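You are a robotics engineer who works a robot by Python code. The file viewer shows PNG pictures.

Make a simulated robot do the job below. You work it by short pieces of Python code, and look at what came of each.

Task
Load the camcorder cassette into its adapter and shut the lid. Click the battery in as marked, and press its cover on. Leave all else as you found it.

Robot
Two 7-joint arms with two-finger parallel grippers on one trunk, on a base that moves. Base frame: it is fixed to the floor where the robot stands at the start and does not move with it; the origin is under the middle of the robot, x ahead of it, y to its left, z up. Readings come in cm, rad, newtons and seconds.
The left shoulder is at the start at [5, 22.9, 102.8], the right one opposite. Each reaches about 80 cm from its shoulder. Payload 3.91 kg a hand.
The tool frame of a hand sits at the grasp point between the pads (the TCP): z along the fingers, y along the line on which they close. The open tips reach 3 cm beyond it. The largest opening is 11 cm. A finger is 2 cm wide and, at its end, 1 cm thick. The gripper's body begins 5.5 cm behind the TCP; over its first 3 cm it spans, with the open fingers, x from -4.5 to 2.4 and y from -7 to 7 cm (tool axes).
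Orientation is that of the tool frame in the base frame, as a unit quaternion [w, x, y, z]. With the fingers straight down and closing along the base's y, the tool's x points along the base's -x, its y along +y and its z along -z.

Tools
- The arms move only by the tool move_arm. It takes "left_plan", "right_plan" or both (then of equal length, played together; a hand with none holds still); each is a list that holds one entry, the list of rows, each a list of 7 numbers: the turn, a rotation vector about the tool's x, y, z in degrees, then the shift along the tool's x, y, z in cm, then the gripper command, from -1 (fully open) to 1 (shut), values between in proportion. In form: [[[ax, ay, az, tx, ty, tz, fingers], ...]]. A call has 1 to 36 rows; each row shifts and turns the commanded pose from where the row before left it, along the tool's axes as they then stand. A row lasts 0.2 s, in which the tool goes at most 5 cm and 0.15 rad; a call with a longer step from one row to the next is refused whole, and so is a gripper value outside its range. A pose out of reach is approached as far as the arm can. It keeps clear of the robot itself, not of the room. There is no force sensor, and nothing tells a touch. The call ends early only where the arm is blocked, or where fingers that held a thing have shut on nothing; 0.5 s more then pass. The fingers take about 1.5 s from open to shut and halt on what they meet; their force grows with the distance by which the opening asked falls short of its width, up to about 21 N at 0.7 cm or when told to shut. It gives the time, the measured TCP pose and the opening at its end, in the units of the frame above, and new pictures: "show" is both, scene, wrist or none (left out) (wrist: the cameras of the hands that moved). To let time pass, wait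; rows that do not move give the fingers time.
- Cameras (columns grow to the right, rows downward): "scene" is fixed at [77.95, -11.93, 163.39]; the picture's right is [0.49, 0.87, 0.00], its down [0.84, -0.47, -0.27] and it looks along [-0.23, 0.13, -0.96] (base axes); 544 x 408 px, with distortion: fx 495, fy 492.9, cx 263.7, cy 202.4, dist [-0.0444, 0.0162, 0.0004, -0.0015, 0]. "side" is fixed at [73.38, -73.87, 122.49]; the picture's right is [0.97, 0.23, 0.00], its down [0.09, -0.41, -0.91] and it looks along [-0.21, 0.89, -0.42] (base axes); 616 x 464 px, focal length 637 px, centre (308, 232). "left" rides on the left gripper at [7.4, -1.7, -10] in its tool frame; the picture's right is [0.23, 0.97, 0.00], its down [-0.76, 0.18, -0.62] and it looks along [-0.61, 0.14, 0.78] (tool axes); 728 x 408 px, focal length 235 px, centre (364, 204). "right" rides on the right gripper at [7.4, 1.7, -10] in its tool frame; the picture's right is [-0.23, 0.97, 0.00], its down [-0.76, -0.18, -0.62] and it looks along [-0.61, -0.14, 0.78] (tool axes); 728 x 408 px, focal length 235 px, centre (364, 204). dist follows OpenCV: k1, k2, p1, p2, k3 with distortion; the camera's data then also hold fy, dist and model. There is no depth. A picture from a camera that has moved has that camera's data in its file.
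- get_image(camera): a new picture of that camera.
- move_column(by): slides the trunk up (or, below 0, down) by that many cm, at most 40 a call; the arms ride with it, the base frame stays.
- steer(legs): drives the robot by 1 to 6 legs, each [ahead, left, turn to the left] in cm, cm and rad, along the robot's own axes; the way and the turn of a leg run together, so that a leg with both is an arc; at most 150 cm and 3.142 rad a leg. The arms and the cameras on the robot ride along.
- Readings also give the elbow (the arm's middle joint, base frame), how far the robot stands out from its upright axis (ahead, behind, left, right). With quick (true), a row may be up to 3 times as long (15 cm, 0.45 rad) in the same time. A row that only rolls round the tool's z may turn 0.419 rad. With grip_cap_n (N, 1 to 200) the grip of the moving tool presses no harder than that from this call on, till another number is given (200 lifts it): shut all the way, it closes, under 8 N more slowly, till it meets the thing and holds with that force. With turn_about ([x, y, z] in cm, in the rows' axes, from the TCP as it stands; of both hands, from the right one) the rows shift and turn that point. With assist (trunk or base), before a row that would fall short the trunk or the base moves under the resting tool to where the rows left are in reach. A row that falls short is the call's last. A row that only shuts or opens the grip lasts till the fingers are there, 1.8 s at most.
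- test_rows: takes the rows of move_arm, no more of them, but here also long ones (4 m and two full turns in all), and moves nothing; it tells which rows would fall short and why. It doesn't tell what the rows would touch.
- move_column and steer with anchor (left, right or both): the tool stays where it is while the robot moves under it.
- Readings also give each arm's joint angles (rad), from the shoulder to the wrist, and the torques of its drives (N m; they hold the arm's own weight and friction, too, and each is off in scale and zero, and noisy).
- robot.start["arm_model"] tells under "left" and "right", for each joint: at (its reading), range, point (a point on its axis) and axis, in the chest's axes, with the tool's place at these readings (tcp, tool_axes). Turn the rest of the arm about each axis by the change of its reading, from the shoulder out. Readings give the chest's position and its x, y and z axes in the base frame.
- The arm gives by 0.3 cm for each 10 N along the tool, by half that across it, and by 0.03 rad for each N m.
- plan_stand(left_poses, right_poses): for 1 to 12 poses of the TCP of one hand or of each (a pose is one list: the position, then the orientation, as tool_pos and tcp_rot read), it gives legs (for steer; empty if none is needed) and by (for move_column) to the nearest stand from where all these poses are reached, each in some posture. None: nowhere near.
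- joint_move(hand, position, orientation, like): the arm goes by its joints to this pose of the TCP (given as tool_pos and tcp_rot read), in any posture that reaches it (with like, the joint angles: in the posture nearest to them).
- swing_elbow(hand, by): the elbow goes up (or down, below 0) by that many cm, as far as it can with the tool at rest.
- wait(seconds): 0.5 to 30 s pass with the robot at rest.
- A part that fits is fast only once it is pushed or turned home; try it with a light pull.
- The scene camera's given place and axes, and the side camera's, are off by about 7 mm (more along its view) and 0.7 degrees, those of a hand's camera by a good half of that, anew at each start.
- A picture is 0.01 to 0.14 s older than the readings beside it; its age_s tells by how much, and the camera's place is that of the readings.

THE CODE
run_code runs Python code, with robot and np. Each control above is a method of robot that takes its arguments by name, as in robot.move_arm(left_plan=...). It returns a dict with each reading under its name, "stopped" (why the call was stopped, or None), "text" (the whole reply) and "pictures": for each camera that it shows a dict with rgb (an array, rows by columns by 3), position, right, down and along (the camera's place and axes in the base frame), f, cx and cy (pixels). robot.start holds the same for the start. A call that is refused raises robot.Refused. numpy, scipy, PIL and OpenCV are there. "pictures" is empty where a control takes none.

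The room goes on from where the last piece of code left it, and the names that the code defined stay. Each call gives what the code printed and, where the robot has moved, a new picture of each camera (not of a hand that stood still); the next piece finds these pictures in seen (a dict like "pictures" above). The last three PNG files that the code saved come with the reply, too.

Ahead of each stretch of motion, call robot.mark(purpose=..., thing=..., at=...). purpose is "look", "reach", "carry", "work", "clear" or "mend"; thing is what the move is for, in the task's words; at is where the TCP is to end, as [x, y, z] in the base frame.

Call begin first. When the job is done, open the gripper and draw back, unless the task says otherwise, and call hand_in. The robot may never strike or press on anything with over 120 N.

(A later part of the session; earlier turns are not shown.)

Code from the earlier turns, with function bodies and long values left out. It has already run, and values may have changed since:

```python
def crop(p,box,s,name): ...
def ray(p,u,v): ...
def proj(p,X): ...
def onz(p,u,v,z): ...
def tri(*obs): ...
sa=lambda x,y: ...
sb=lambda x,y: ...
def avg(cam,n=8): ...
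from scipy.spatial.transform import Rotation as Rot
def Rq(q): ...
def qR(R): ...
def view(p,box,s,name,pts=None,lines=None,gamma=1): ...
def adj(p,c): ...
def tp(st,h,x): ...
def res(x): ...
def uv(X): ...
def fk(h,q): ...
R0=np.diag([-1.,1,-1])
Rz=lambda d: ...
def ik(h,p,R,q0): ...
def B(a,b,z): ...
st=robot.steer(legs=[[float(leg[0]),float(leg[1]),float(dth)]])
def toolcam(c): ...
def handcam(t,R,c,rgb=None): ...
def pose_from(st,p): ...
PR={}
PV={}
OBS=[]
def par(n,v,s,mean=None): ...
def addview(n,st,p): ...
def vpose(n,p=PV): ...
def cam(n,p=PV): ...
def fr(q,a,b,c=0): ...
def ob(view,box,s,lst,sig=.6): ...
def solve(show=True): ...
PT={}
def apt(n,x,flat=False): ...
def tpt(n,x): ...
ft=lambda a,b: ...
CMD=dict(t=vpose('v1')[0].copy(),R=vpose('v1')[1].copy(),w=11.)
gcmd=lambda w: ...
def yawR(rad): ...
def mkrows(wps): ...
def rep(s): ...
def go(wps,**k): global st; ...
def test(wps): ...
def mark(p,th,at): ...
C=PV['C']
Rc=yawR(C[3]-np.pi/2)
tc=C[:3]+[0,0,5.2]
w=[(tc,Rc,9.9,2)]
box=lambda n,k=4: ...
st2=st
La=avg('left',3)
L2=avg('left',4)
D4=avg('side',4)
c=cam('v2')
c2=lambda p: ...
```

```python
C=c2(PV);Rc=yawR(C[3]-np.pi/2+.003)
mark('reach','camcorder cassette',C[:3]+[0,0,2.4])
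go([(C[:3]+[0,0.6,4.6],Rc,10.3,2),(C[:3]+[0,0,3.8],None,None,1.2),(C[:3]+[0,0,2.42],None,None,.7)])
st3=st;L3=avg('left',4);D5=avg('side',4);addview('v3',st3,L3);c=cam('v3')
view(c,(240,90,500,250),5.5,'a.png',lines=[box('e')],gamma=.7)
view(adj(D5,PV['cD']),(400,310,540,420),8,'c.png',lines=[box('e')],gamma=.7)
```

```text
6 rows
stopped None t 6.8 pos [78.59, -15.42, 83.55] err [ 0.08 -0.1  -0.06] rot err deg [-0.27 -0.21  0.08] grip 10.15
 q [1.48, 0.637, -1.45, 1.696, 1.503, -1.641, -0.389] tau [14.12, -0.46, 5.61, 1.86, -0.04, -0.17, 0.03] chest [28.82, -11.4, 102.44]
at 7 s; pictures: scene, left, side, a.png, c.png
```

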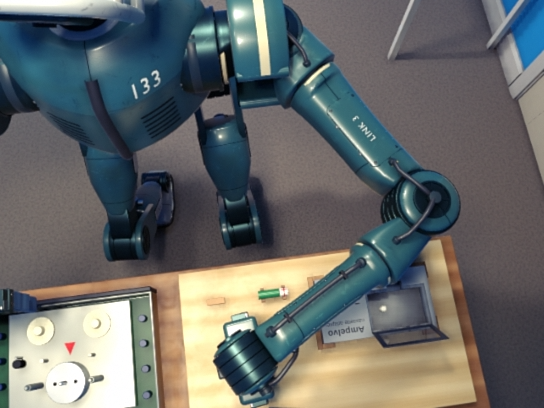

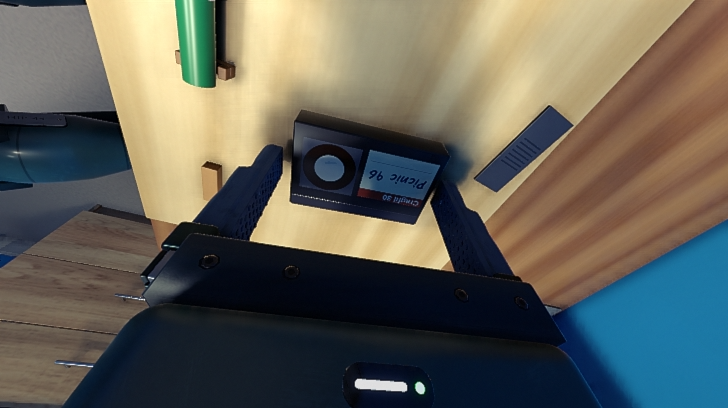

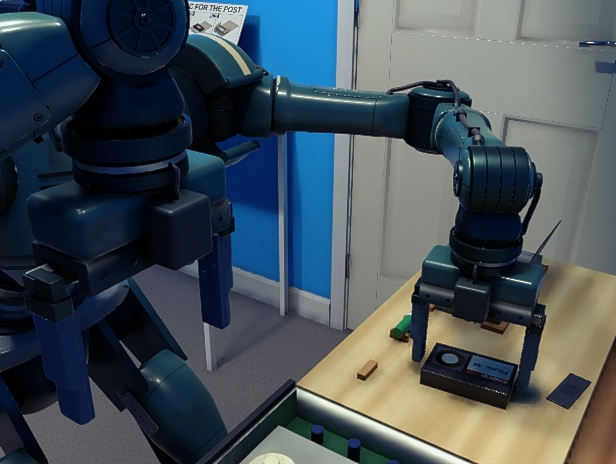

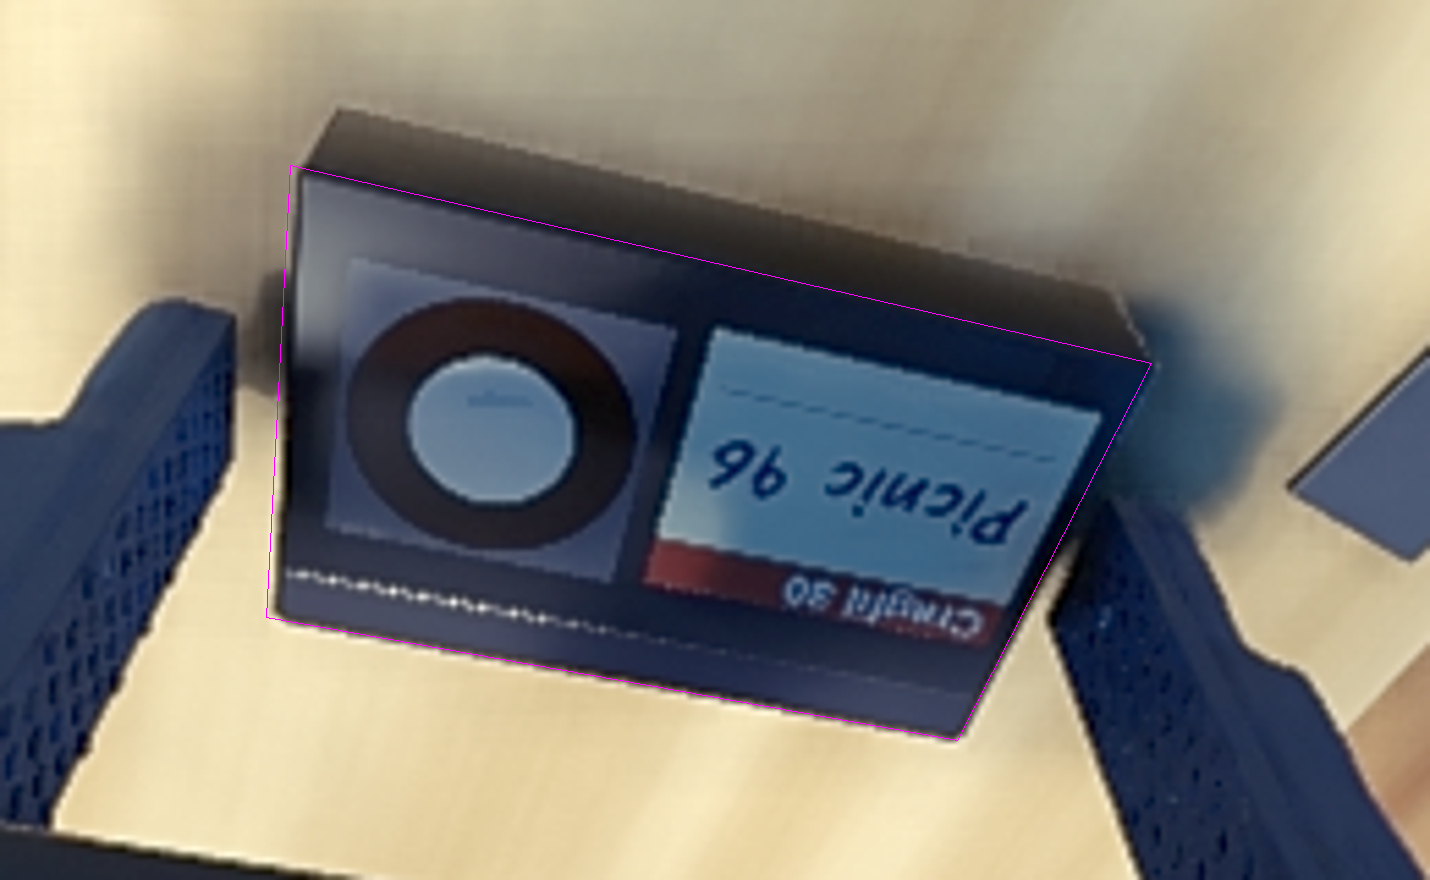

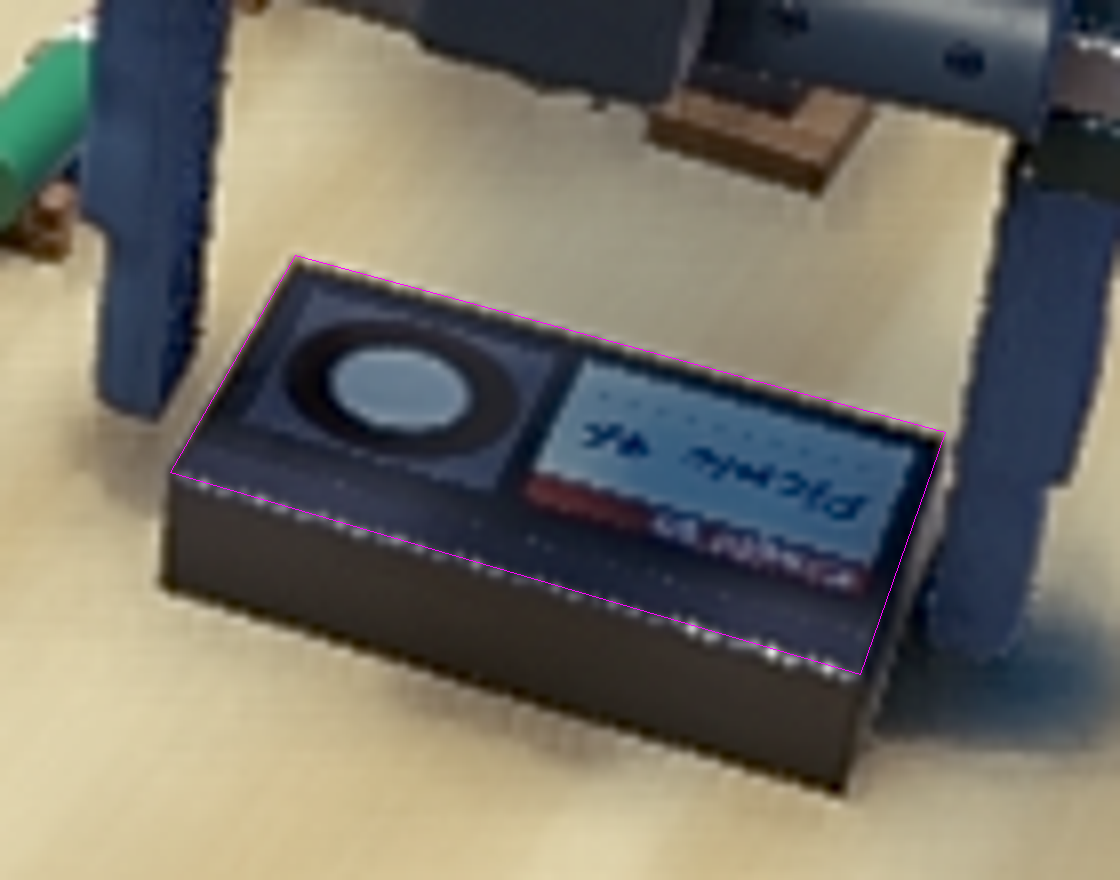

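```python
go([(None,None,0,1)])
print(st['left_grip_width'])
A=PV['A'];AP=lambda a,b,c:fr(PV['A'],a,b,c)
if 8.5<st['left_grip_width']<9.4:
    mark('carry','camcorder cassette',AP(6.3,12.8,3.1))
    t0=CMD['t'].copy();y0=C[3]-np.pi/2;Ra=yawR(A[3])
    go([(t0+[0,0,1.5],None,None,.8),(AP(10,-10.5,6),yawR(y0+.28),None,2),(AP(5.5,3,8),Ra,None,2.5),(AP(5.9,11,7.5),None,None,2.5),(AP(6.1,12.8,6.8),None,None,1)])
    st4=st;L4=avg('left',4);D6=avg('side',4);addview('v4',st4,L4);c=cam('v4')
    view(c,(130,20,500,250),4,'a.png',gamma=.7)
    view(adj(D6,PV['cD']),(430,190,570,310),8,'b.png',gamma=.7)
view(cam('v3'),(460,90,590,200),9,'c.png',gamma=.7)
```

```text
1 rows
stopped None t 7.8 pos [78.59, -15.42, 83.54] err [ 0.08 -0.1  -0.07] rot err deg [-0.27 -0.21  0.08] grip 9.12
 q [1.48, 0.637, -1.45, 1.696, 1.503, -1.641, -0.389] tau [14.34, -0.59, 5.63, 1.61, 0.06, -0.27, 0.02] chest [28.82, -11.4, 102.44]
9.12
18 rows
stopped None t 12.0 pos [83.1, 9.33, 88.35] err [ 0.08  0.08 -0.16] rot err deg [-0.11  0.02 -0.13] grip 9.12
 q [1.51, 1.272, -1.351, 1.78, 1.587, -1.731, 0.515] tau [9.74, 0.26, 5.8, 1.35, 0.01, -0.19, 0.05] chest [28.7, -11.43, 102.69]
at 12 s; pictures: scene, left, side, a.png, b.png, c.png
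```

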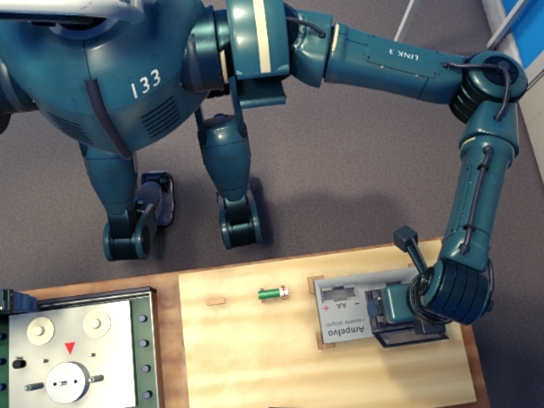

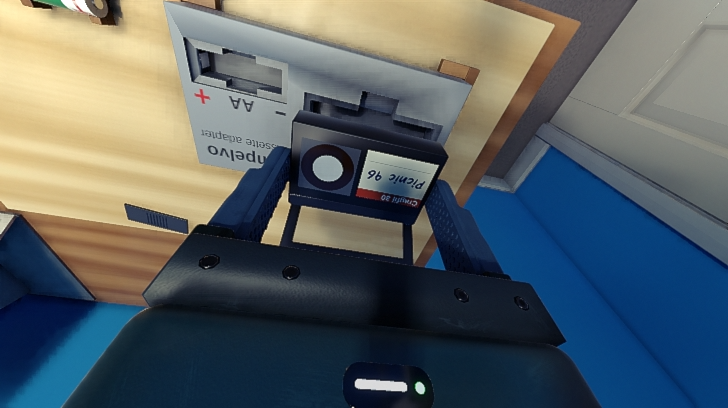

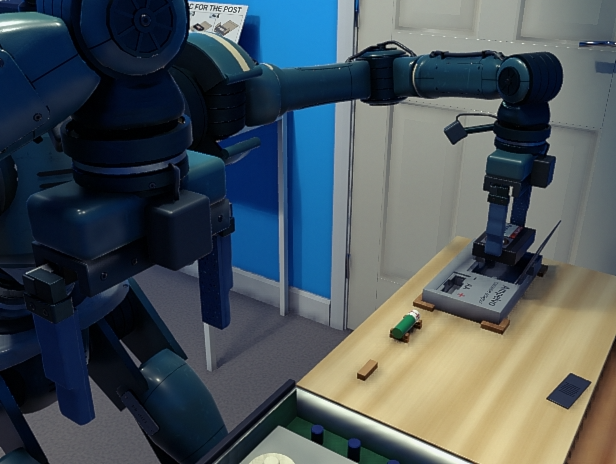

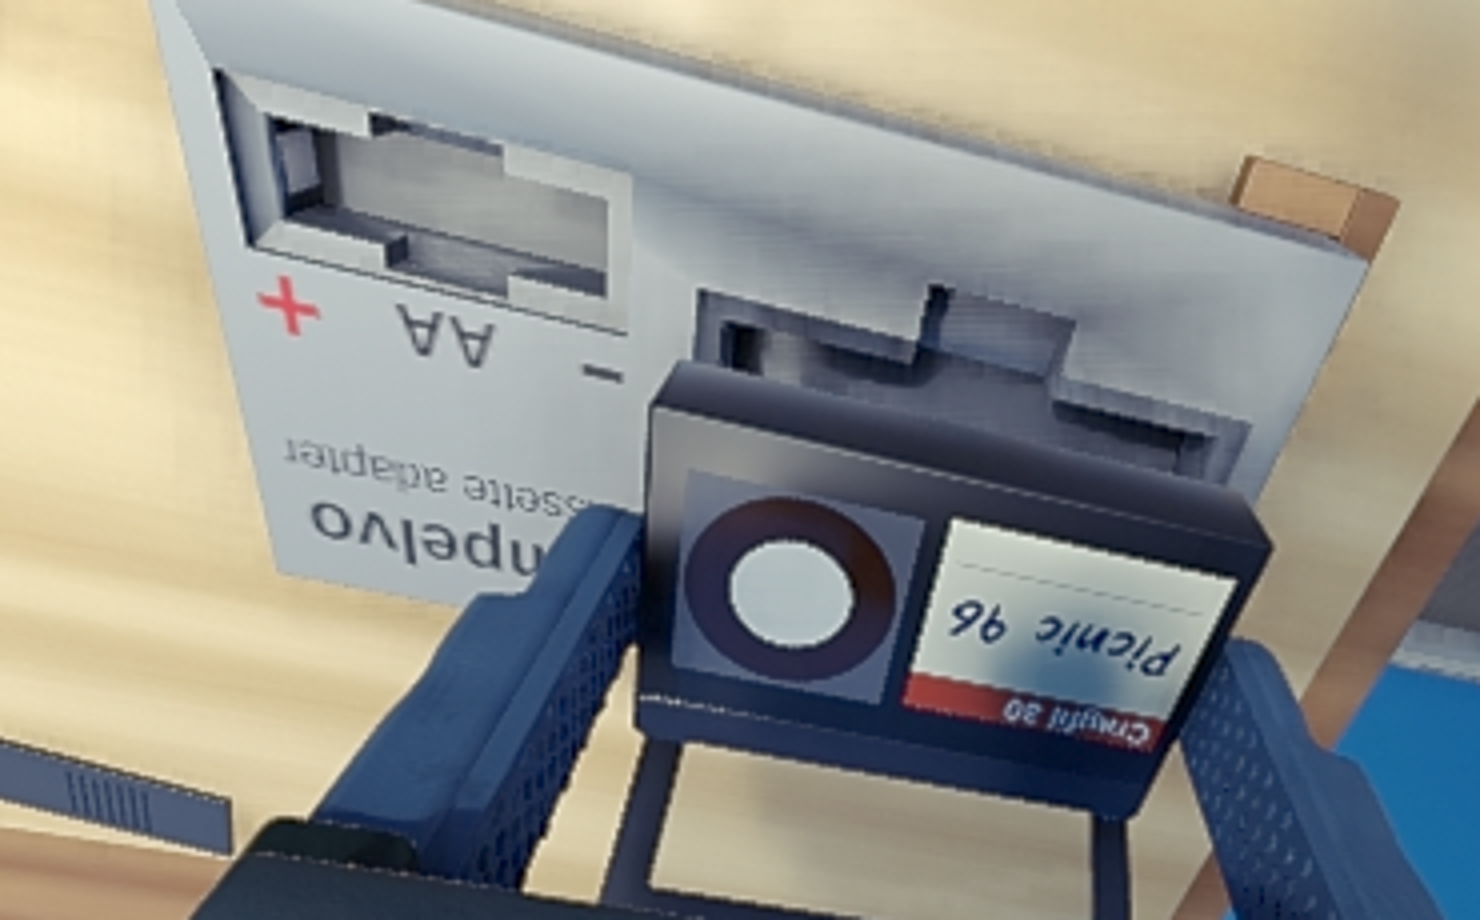

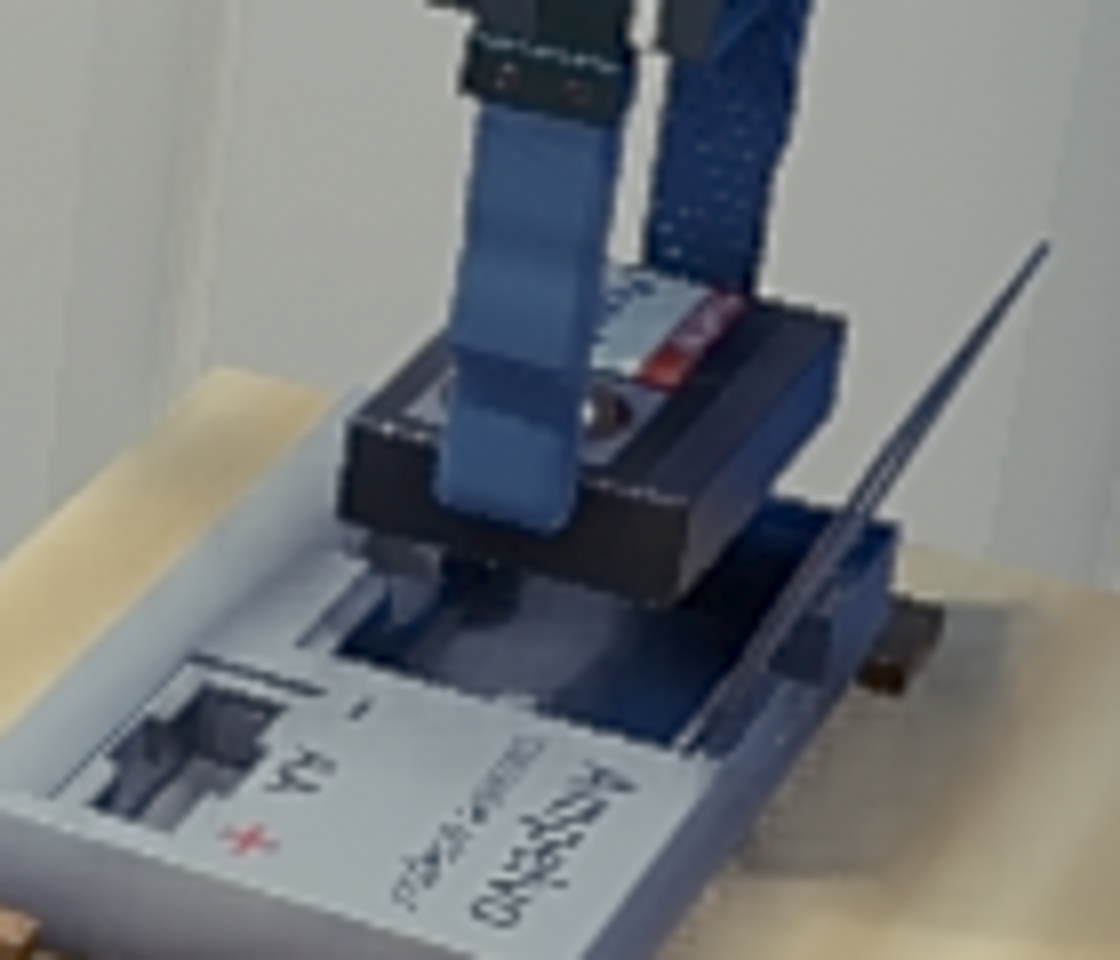

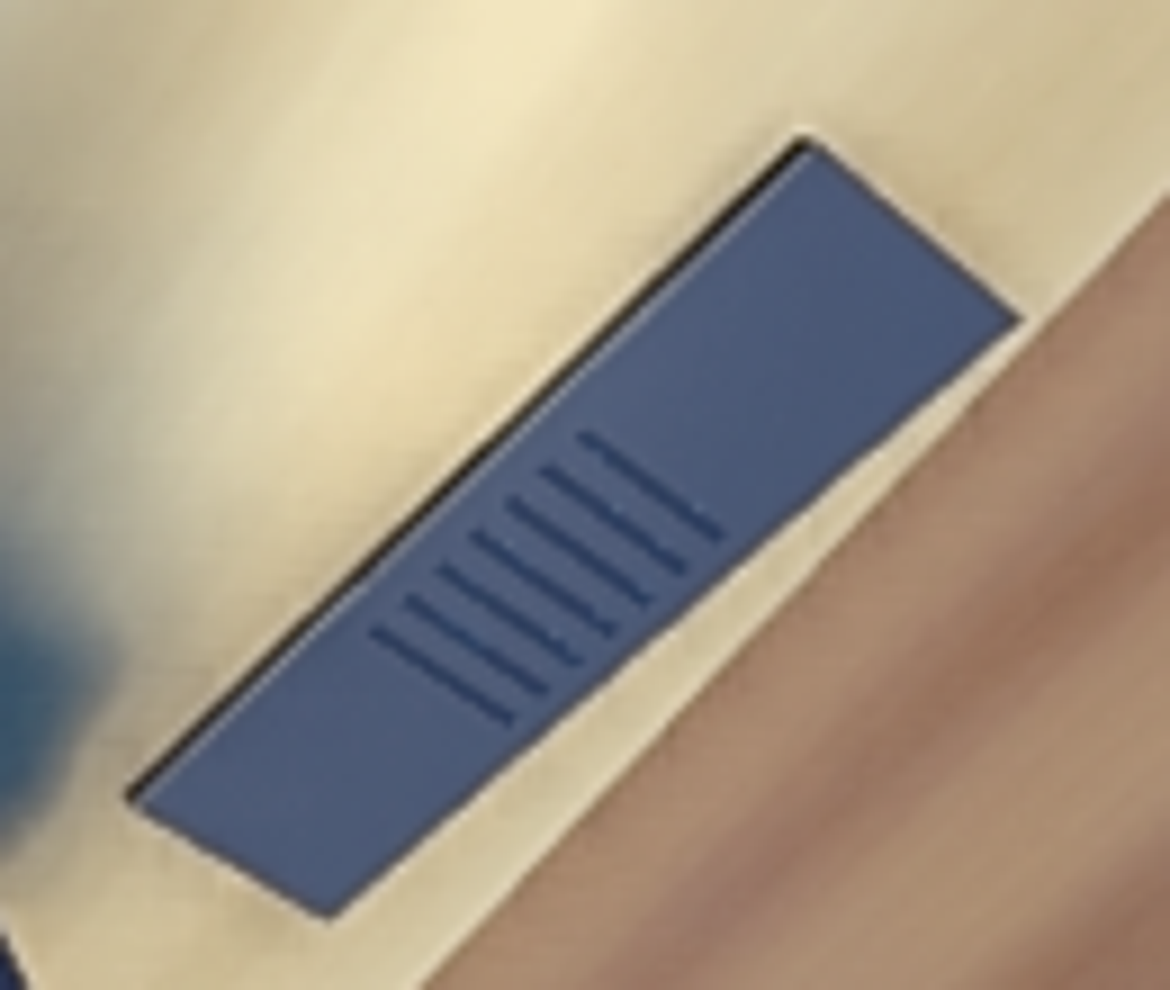

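```python
view(cam('v4'),(285,80,455,170),9,'a.png',gamma=.6)
view(cam('v4'),(175,25,300,125),10,'b.png',gamma=.8)
view(cam('v4'),(110,190,200,245),10,'c.png',gamma=.8)
```

```text
at 12 s; pictures: a.png, b.png, c.png
```

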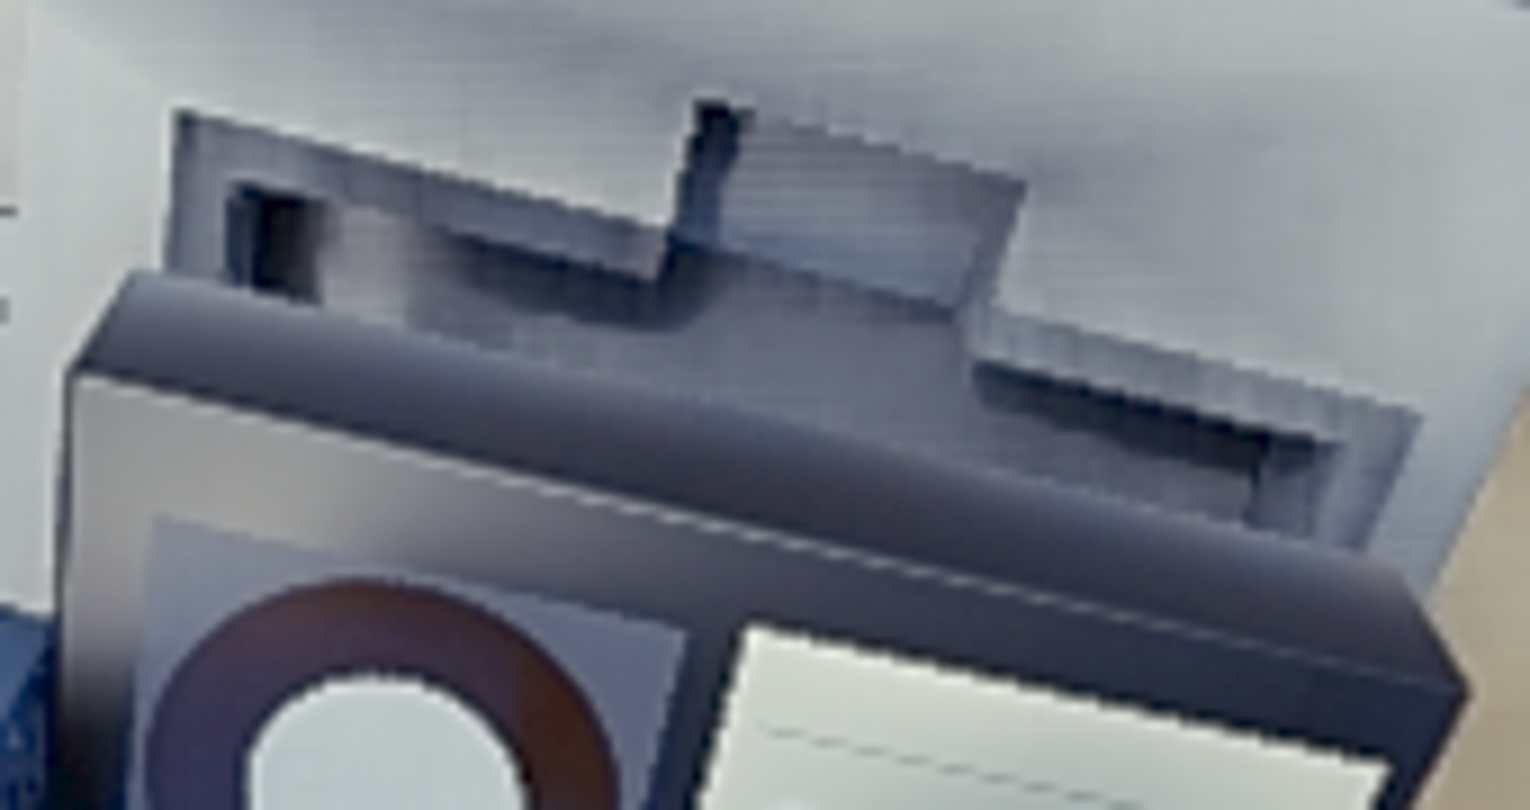

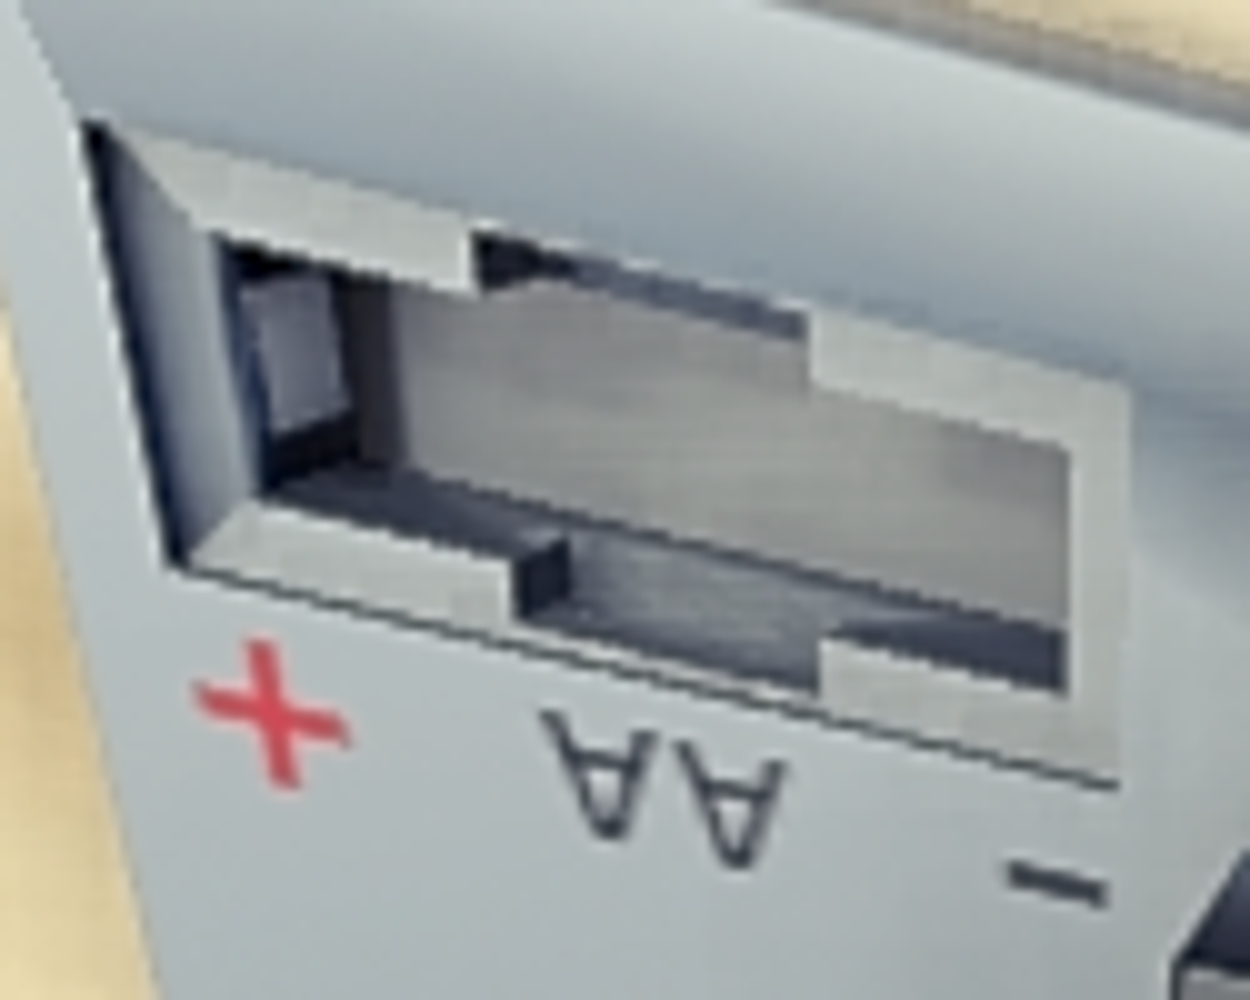

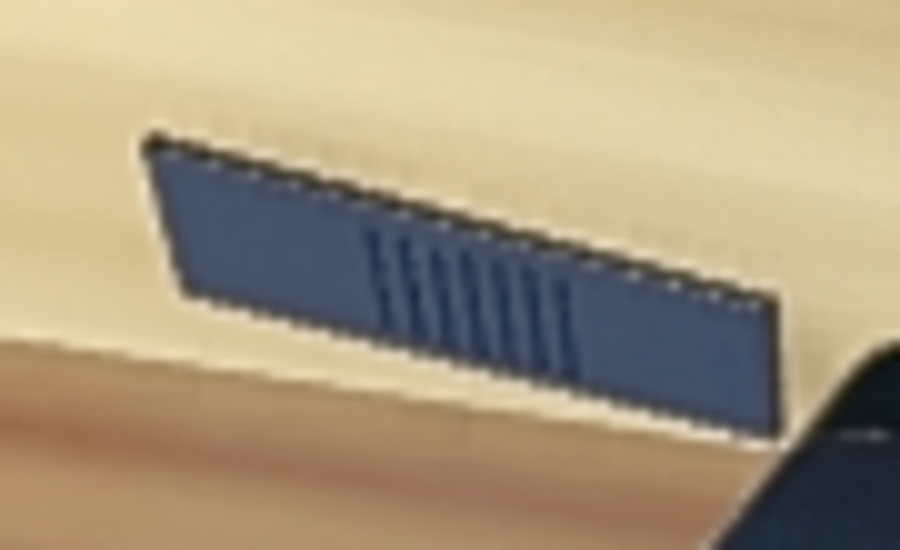

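```python
par('H',[0,0,2.4,0,0,0],[.5,.03,.4,.02,.05,.01])  # cassette top centre in the tool
hp=lambda p,x:p['H'][:3]+Rot.from_rotvec(p['H'][3:]).apply(x)
for i,(a,b) in enumerate([(-1,-1),(1,-1),(1,1),(-1,1)]):
    PT['h%d'%(i+1)]=lambda p,a=a,b=b:hp(p,[a*p['Cdim'][1],b*p['Cdim'][0],0])
    PT['hb%d'%(i+1)]=lambda p,a=a,b=b:hp(p,[a*p['Cdim'][1],b*p['Cdim'][0],p['Cdim'][2]])
PT['reelh']=lambda p:hp(p,[p['reel'][1],p['reel'][0],0])
PR['Cdim']=(np.array([4.58,2.9,2.0]),np.array([.03,.2,.2]))
par('ledge',[-.17,-.17],.04);par('well',[1.95,3.45,1.2,6.3],.5)
for i,(a,b) in enumerate([(0,0),(0,1),(1,1),(1,0)]):
    PT['b%d'%(i+1)]=lambda p,a=a,b=b:fr(p['A'],p['bay'][a],p['bay'][2+b],p['ledge'][0])
    PT['w%d'%(i+1)]=lambda p,a=a,b=b:fr(p['A'],p['well'][a],p['well'][2+b],p['ledge'][1])
apt('lr1',[2.85,7.9,0],1)
ob('T',(285,80),9,[('h2',(64,370)),('h3',(1472,692)),('hb2',(131,268)),('hb3',(1396,566))],.4)
ob('T',(130,20),4,[('h1',(632,735)),('h4',(1135,822)),('reelh',(792,593))])
ob('v4',(285,80),9,[('lr1',(176,107)),('lr2',(1424,412)),('b1',(229,178)),('b2',(1341,443)),('n1',(696,97)),('n2',(1030,182))],.4)
ob('v4',(175,25),10,[('r1',(79,117)),('r2',(1132,386)),('r3',(1118,792)),('r4',(166,570)),('w1',(211,228)),('w2',(1072,446)),('w3',(1066,696)),('w4',(252,498)),('plus',(272,714)),('minus',(1056,884))],.4)
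ob('v4',(130,20),4,[('nL',(1369,261)),('fR',(279,574))])
ob('v4',(110,190),10,[('k1',(143,150)),('k2',(782,312)),('k3',(783,440)),('k4',(182,296))])
ob('v3',(460,90),9,[('k1',(132,806)),('k2',(815,141)),('k3',(1026,319)),('k4',(329,924))],.4)
ob('v3',(240,90),5.5,[('e1',(273,621)),('e2',(298,168)),('e3',(1150,366)),('e4',(958,741)),('eb2',(338,106)),('eb3',(1110,290)),('reel2',(492,430))])
wh=lambda v,n:(lambda p:vpose(v,p)[0]+vpose(v,p)[1]@PT[n](p))
ob('D',(430,190),8,[(wh('v4','h2'),(346,421)),(wh('v4','h1'),(688,502)),(wh('v4','h4'),(848,317)),(wh('v4','hb2'),(336,517)),(wh('v4','hb1'),(674,607)),('lr1',(294,646)),('b1',(334,654)),('r2',(190,652)),('w2',(204,680))],.7)
solve()
def inA(X):
    A=PV['A'];return Rz(-np.degrees(A[3]))@(np.array(X)-A[:3])
for n in['hb1','hb2','hb3','hb4','h1','h2','h3','h4','reelh']:print(n,inA(wh('v4',n)(PV)))
print('tcp',inA(vpose('v4')[0]),'cmd',inA(CMD['t']))
```

```text
cS [-0.417 -0.054  0.031 -0.002  0.006  0.008] +- [0.507 0.423 0.193 0.005 0.006 0.002]
cD [ 0.131 -0.027  0.224  0.    -0.006 -0.012] +- [0.193 0.146 0.171 0.002 0.002 0.002]
cL [ 0.605 -0.122 -0.117 -0.003  0.001 -0.003] +- [0.054 0.038 0.063 0.002 0.002 0.002]
A [72.706 -0.382 81.67  -0.371] +- [0.045 0.051 0.077 0.002]
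Adim [10.206 18.539  2.5  ] +- [0.043 0.06  0.1  ]
C [78.002 -9.009 81.162 -0.189] +- [0.042 0.048 0.068 0.004]
Cdim [4.514 2.852 1.899] +- [0.013 0.013 0.029]
K [ 89.065 -14.603  79.357  -0.546] +- [0.053 0.056 0.077 0.005]
Kdim [1.168 2.969] +- [0.014 0.013]
rec [1.471 3.932 0.71  6.762] +- [0.03  0.031 0.028 0.034]
bay [ 3.337  9.35   8.279 17.353] +- [0.033 0.5   0.041 0.06 ]
notch [ 1.936 11.609 14.182] +- [0.027 0.044 0.048]
p_plus [4.719 1.208 0.001] +- [0.034 0.028 0.01 ]
p_minus [4.659 6.353 0.002] +- [0.035 0.037 0.01 ]
p_peg [ 5.987 10.844 -1.558] +- [0.066 0.136 0.191]
p_lidL [11.803 17.866  6.175] +- [0.058 0.111 0.088]
p_lidR [11.947  7.96   6.104] +- [0.083 0.11  0.131]
p_block [  1.106 -16.614  -1.744] +- [0.062 0.06  0.095]
p_bc [-4.304 23.203 -2.481] +- [0.096 0.171 0.161]
p_lr2 [ 2.884 17.826 -0.001] +- [0.034 0.057 0.01 ]
reel [-2.288  0.433] +- [0.022 0.026]
dv1 [-0.001 -0.017  0.005  0.    -0.    -0.   ]
fing [0.969 5.559 3.002] +- [0.029 0.031 0.046]
p_hingeR [ 9.574  7.9   -0.011] +- [0.065 0.099 0.129]
p_floorNL [ 3.355 17.281 -2.099] +- [0.138 0.334 0.256]
p_bpos [ 0.767 -5.173 -0.569] +- [0.047 0.046 0.102]
p_bneg [ 1.106 -9.411 -1.264] +- [0.068 0.087 0.111]
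dv2 [ 0.063  0.071 -0.006 -0.    -0.     0.   ]
C2 [ 78.551 -15.32   -0.256] +- [0.042 0.049 0.003]
dv3 [-0.018  0.044  0.013  0.     0.     0.   ]
dv4 [-0.004 -0.072 -0.035  0.     0.    -0.   ]
H [ 0.098 -0.02   2.363  0.005 -0.002  0.003] +- [0.041 0.022 0.069 0.006 0.008 0.004]
ledge [-0.171 -0.18 ] +- [0.037 0.037]
well [1.924 3.427 1.243 6.356] +- [0.032 0.035 0.039 0.036]
p_lr1 [2.874 7.879 0.   ] +- [0.035 0.04  0.01 ]
D rms 0.4 []
S rms 0.53 [('bpos', [-0.3, -2.1])]
T rms 0.4 []
v1 rms 0.37 []
v2 rms 0.37 []
v3 rms 0.46 []
v4 rms 0.49 []
hb1 [8.957 8.068 2.503]
hb2 [3.254 8.105 2.488]
hb3 [ 3.312 17.132  2.425]
hb4 [ 9.015 17.095  2.44 ]
h1 [8.952 8.081 4.402]
h2 [3.249 8.118 4.386]
h3 [ 3.307 17.145  4.323]
h4 [ 9.01  17.108  4.339]
reelh [ 5.681 10.328  4.377]
tcp [ 6.226 12.638  6.726] cmd [ 6.111 12.723  6.835]
at 12 s; pictures: none, as the robot has not moved
```

```python
dA=lambda a,b,c:Rz(np.degrees(PV['A'][3]))@np.array([a,b,c],float)
go([(CMD['t']+dA(.125,.22,-2.3),Rz(.33)@CMD['R'],None,.8)])
st5=st;L5=avg('left',4);D7=avg('side',4);addview('v5',st5,L5);c=cam('v5')
view(c,(270,70,470,180),7.5,'a.png',gamma=.6)
view(adj(D7,PV['cD']),(450,220,550,300),12,'b.png',gamma=.6)
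view(c,(120,0,320,190),6,'c.png',gamma=.8)
```

```text
3 rows
stopped None t 13.0 pos [83.32, 9.43, 86.08] err [ 0.1   0.02 -0.13] rot err deg [-0.11  0.02  0.12] grip 9.12
 q [1.463, 1.279, -1.368, 1.782, 1.562, -1.674, 0.513] tau [9.8, 0.58, 6.03, 1.15, 0.01, -0.2, 0.04] chest [28.71, -11.42, 102.69]
at 13 s; pictures: scene, left, side, a.png, b.png, c.png
```

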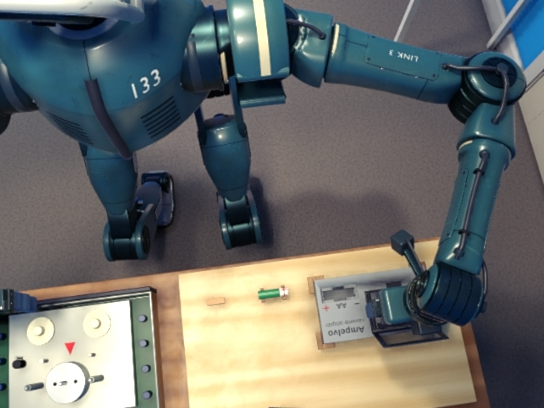

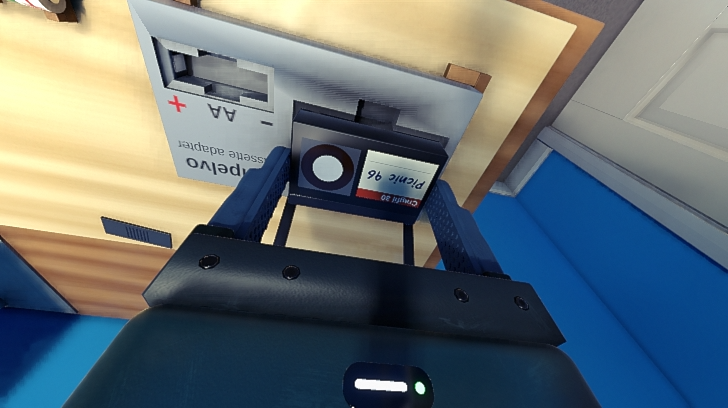

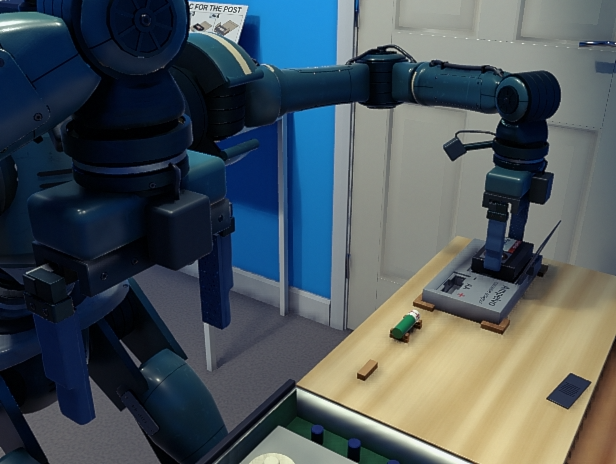

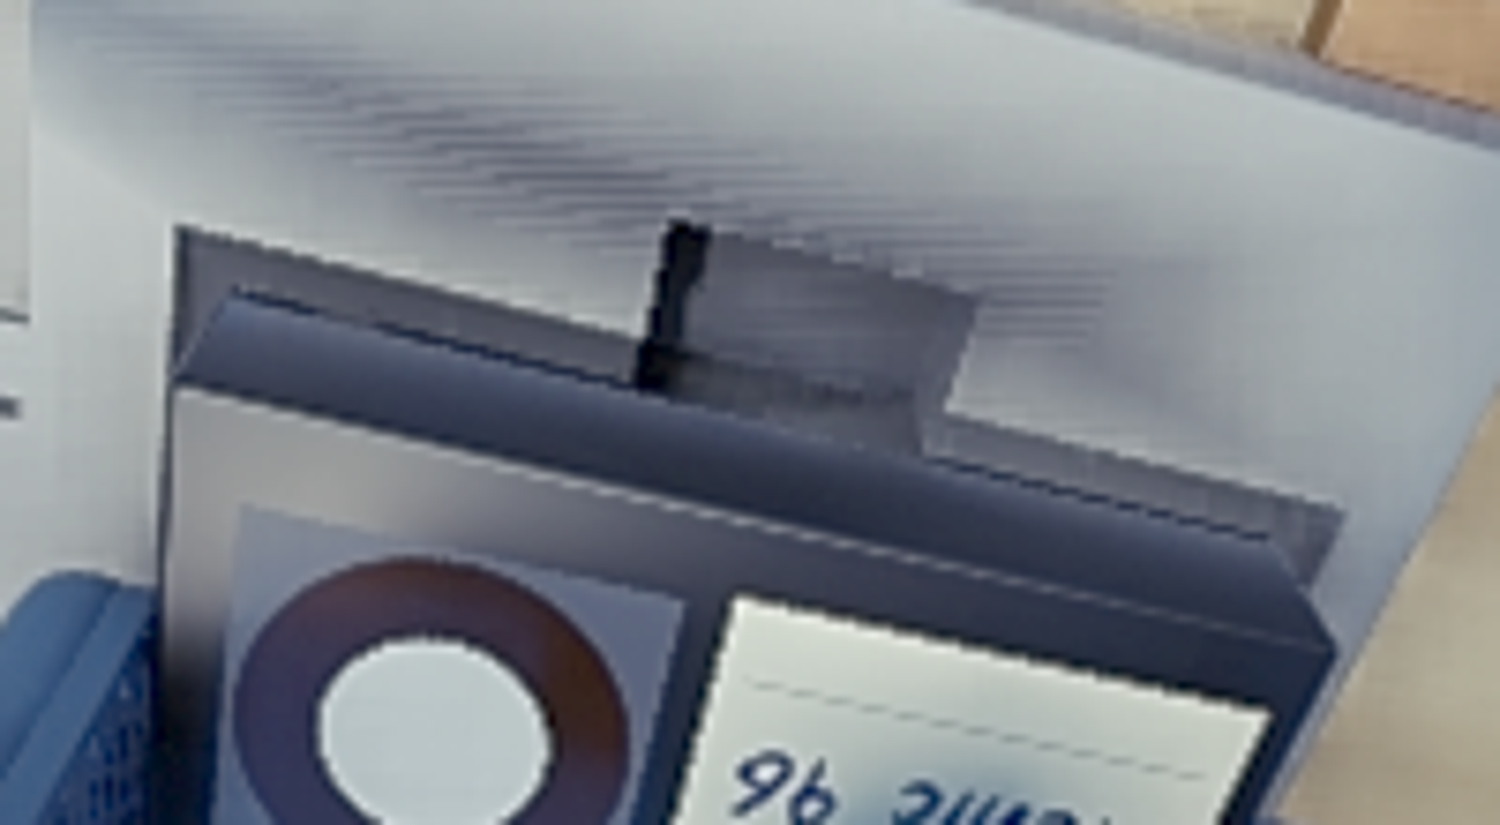

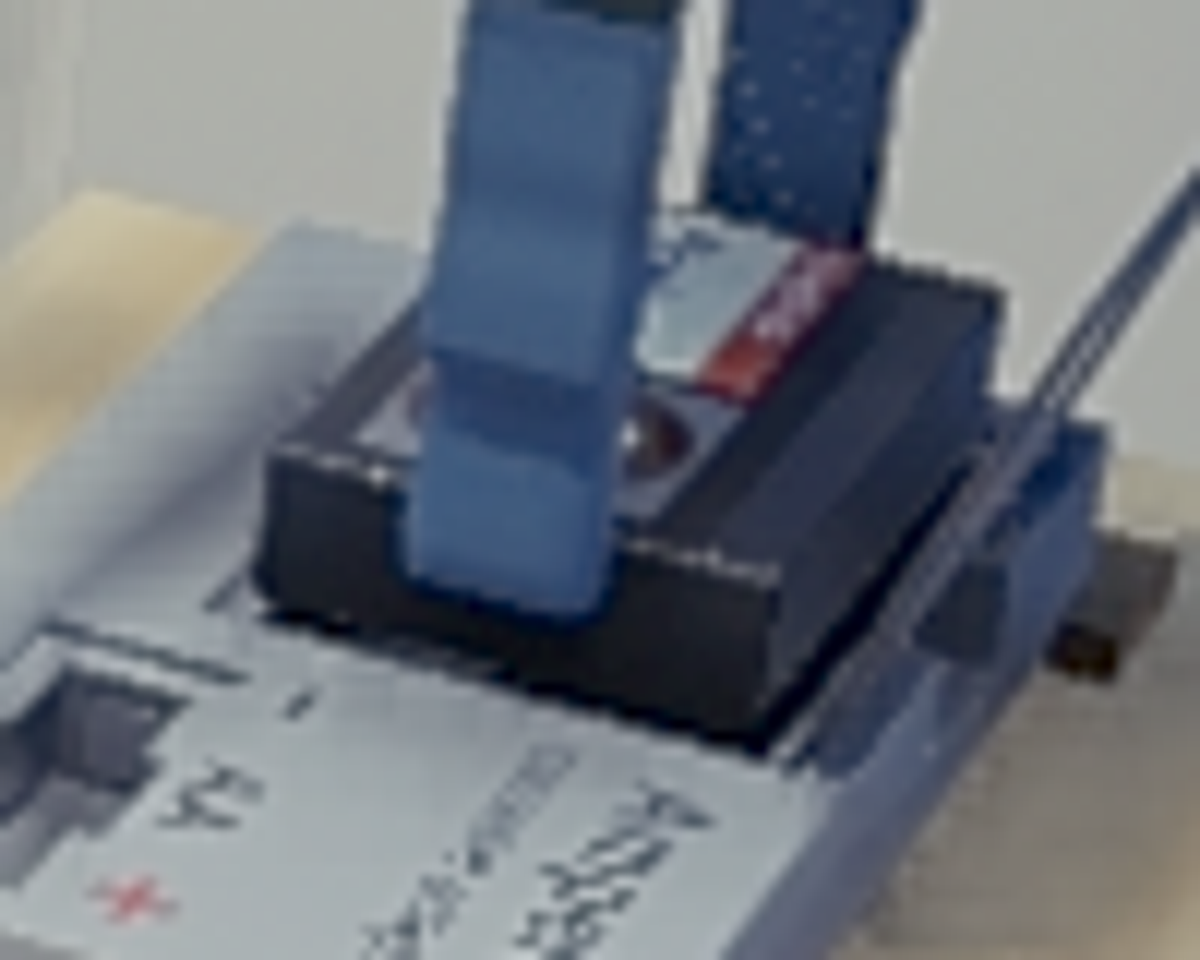

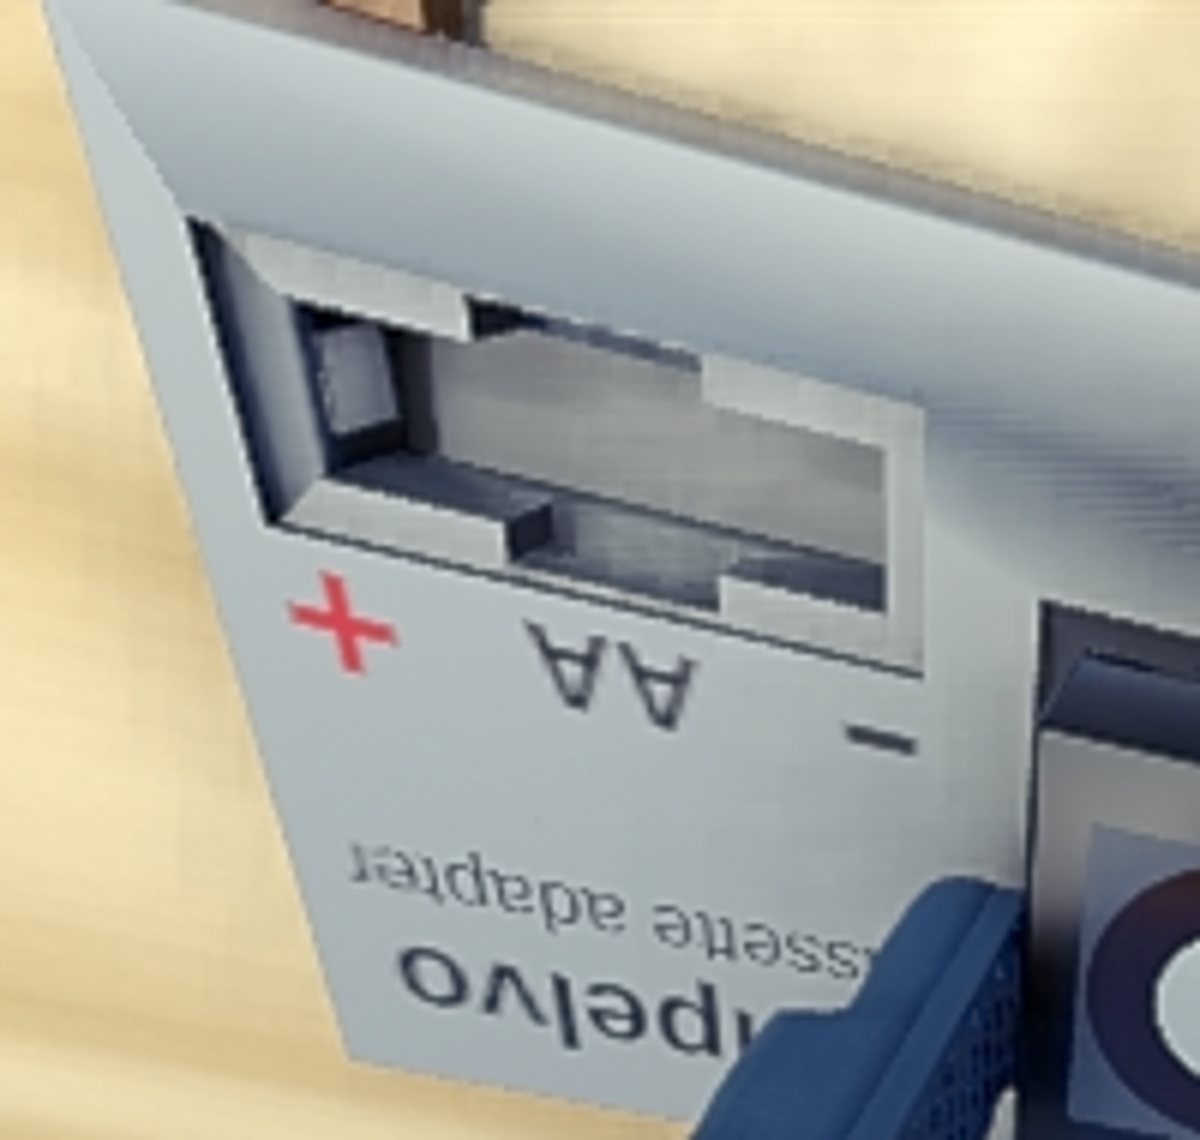

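```python
ob('v5',(270,70),7.5,[('lr1',(175,223)),('lr2',(1346,512)),('b1',(234,285)),('n1',(668,215)),('n2',(982,295))],.4)
ob('v5',(120,0),6,[('r1',(184,213)),('r2',(924,406)),('r3',(922,678)),('r4',(266,524)),('w1',(290,294)),('w2',(885,446)),('w3',(886,614)),('w4',(324,474)),('plus',(342,622)),('minus',(881,740)),('fR',(350,1058))],.4)
solve(False)
for n in['hb1','hb2','hb3','hb4']:print(n,inA(wh('v5',n)(PV)))
print(PV['bay'],PV['p_lr1'],PV['p_lr2'],PV['notch'],PV['ledge'],PV['dv5'])
print('tcp',inA(vpose('v5')[0]),'cmd',inA(CMD['t']))
```

```text
hb1 [9.027 8.314 0.224]
hb2 [3.318 8.294 0.21 ]
hb3 [ 3.287 17.328  0.148]
hb4 [ 8.996 17.348  0.161]
[ 3.329  9.35   8.29  17.347] [2.883 7.862 0.   ] [ 2.887 17.827 -0.001] [ 1.927 11.595 14.173] [-0.176 -0.181] [-0.064 -0.011  0.016 -0.     0.    -0.001]
tcp [ 6.26  12.858  4.442] cmd [ 6.221 12.913  4.543]
at 13 s; pictures: none, as the robot has not moved
```

```python
t0=CMD['t'].copy()
go([(t0+dA(.09,0,-.1),Rz(-.12)@CMD['R'],None,.4),(t0+dA(.09,0,-1.3),None,None,.3)])
st6=st;L6=avg('left',4);D8=avg('side',4);addview('v6',st6,L6);c=cam('v6')
view(c,(270,70,470,240),7,'a.png',gamma=.6,lines=[[wh('v6','h%d'%i)(PV) for i in(1,2,3,4,1)]])
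view(adj(D8,PV['cD']),(450,220,550,300),12,'b.png',gamma=.6)
```

```text
5 rows
stopped None t 14.2 pos [83.25, 9.35, 84.82] err [-0.05 -0.03 -0.09] rot err deg [0.   0.   0.24] grip 9.12
 q [1.436, 1.278, -1.377, 1.782, 1.546, -1.642, 0.515] tau [10.0, 1.02, 5.71, 1.66, 0.09, -0.19, 0.03] chest [28.7, -11.42, 102.69]
at 14 s; pictures: scene, left, side, a.png, b.png
```

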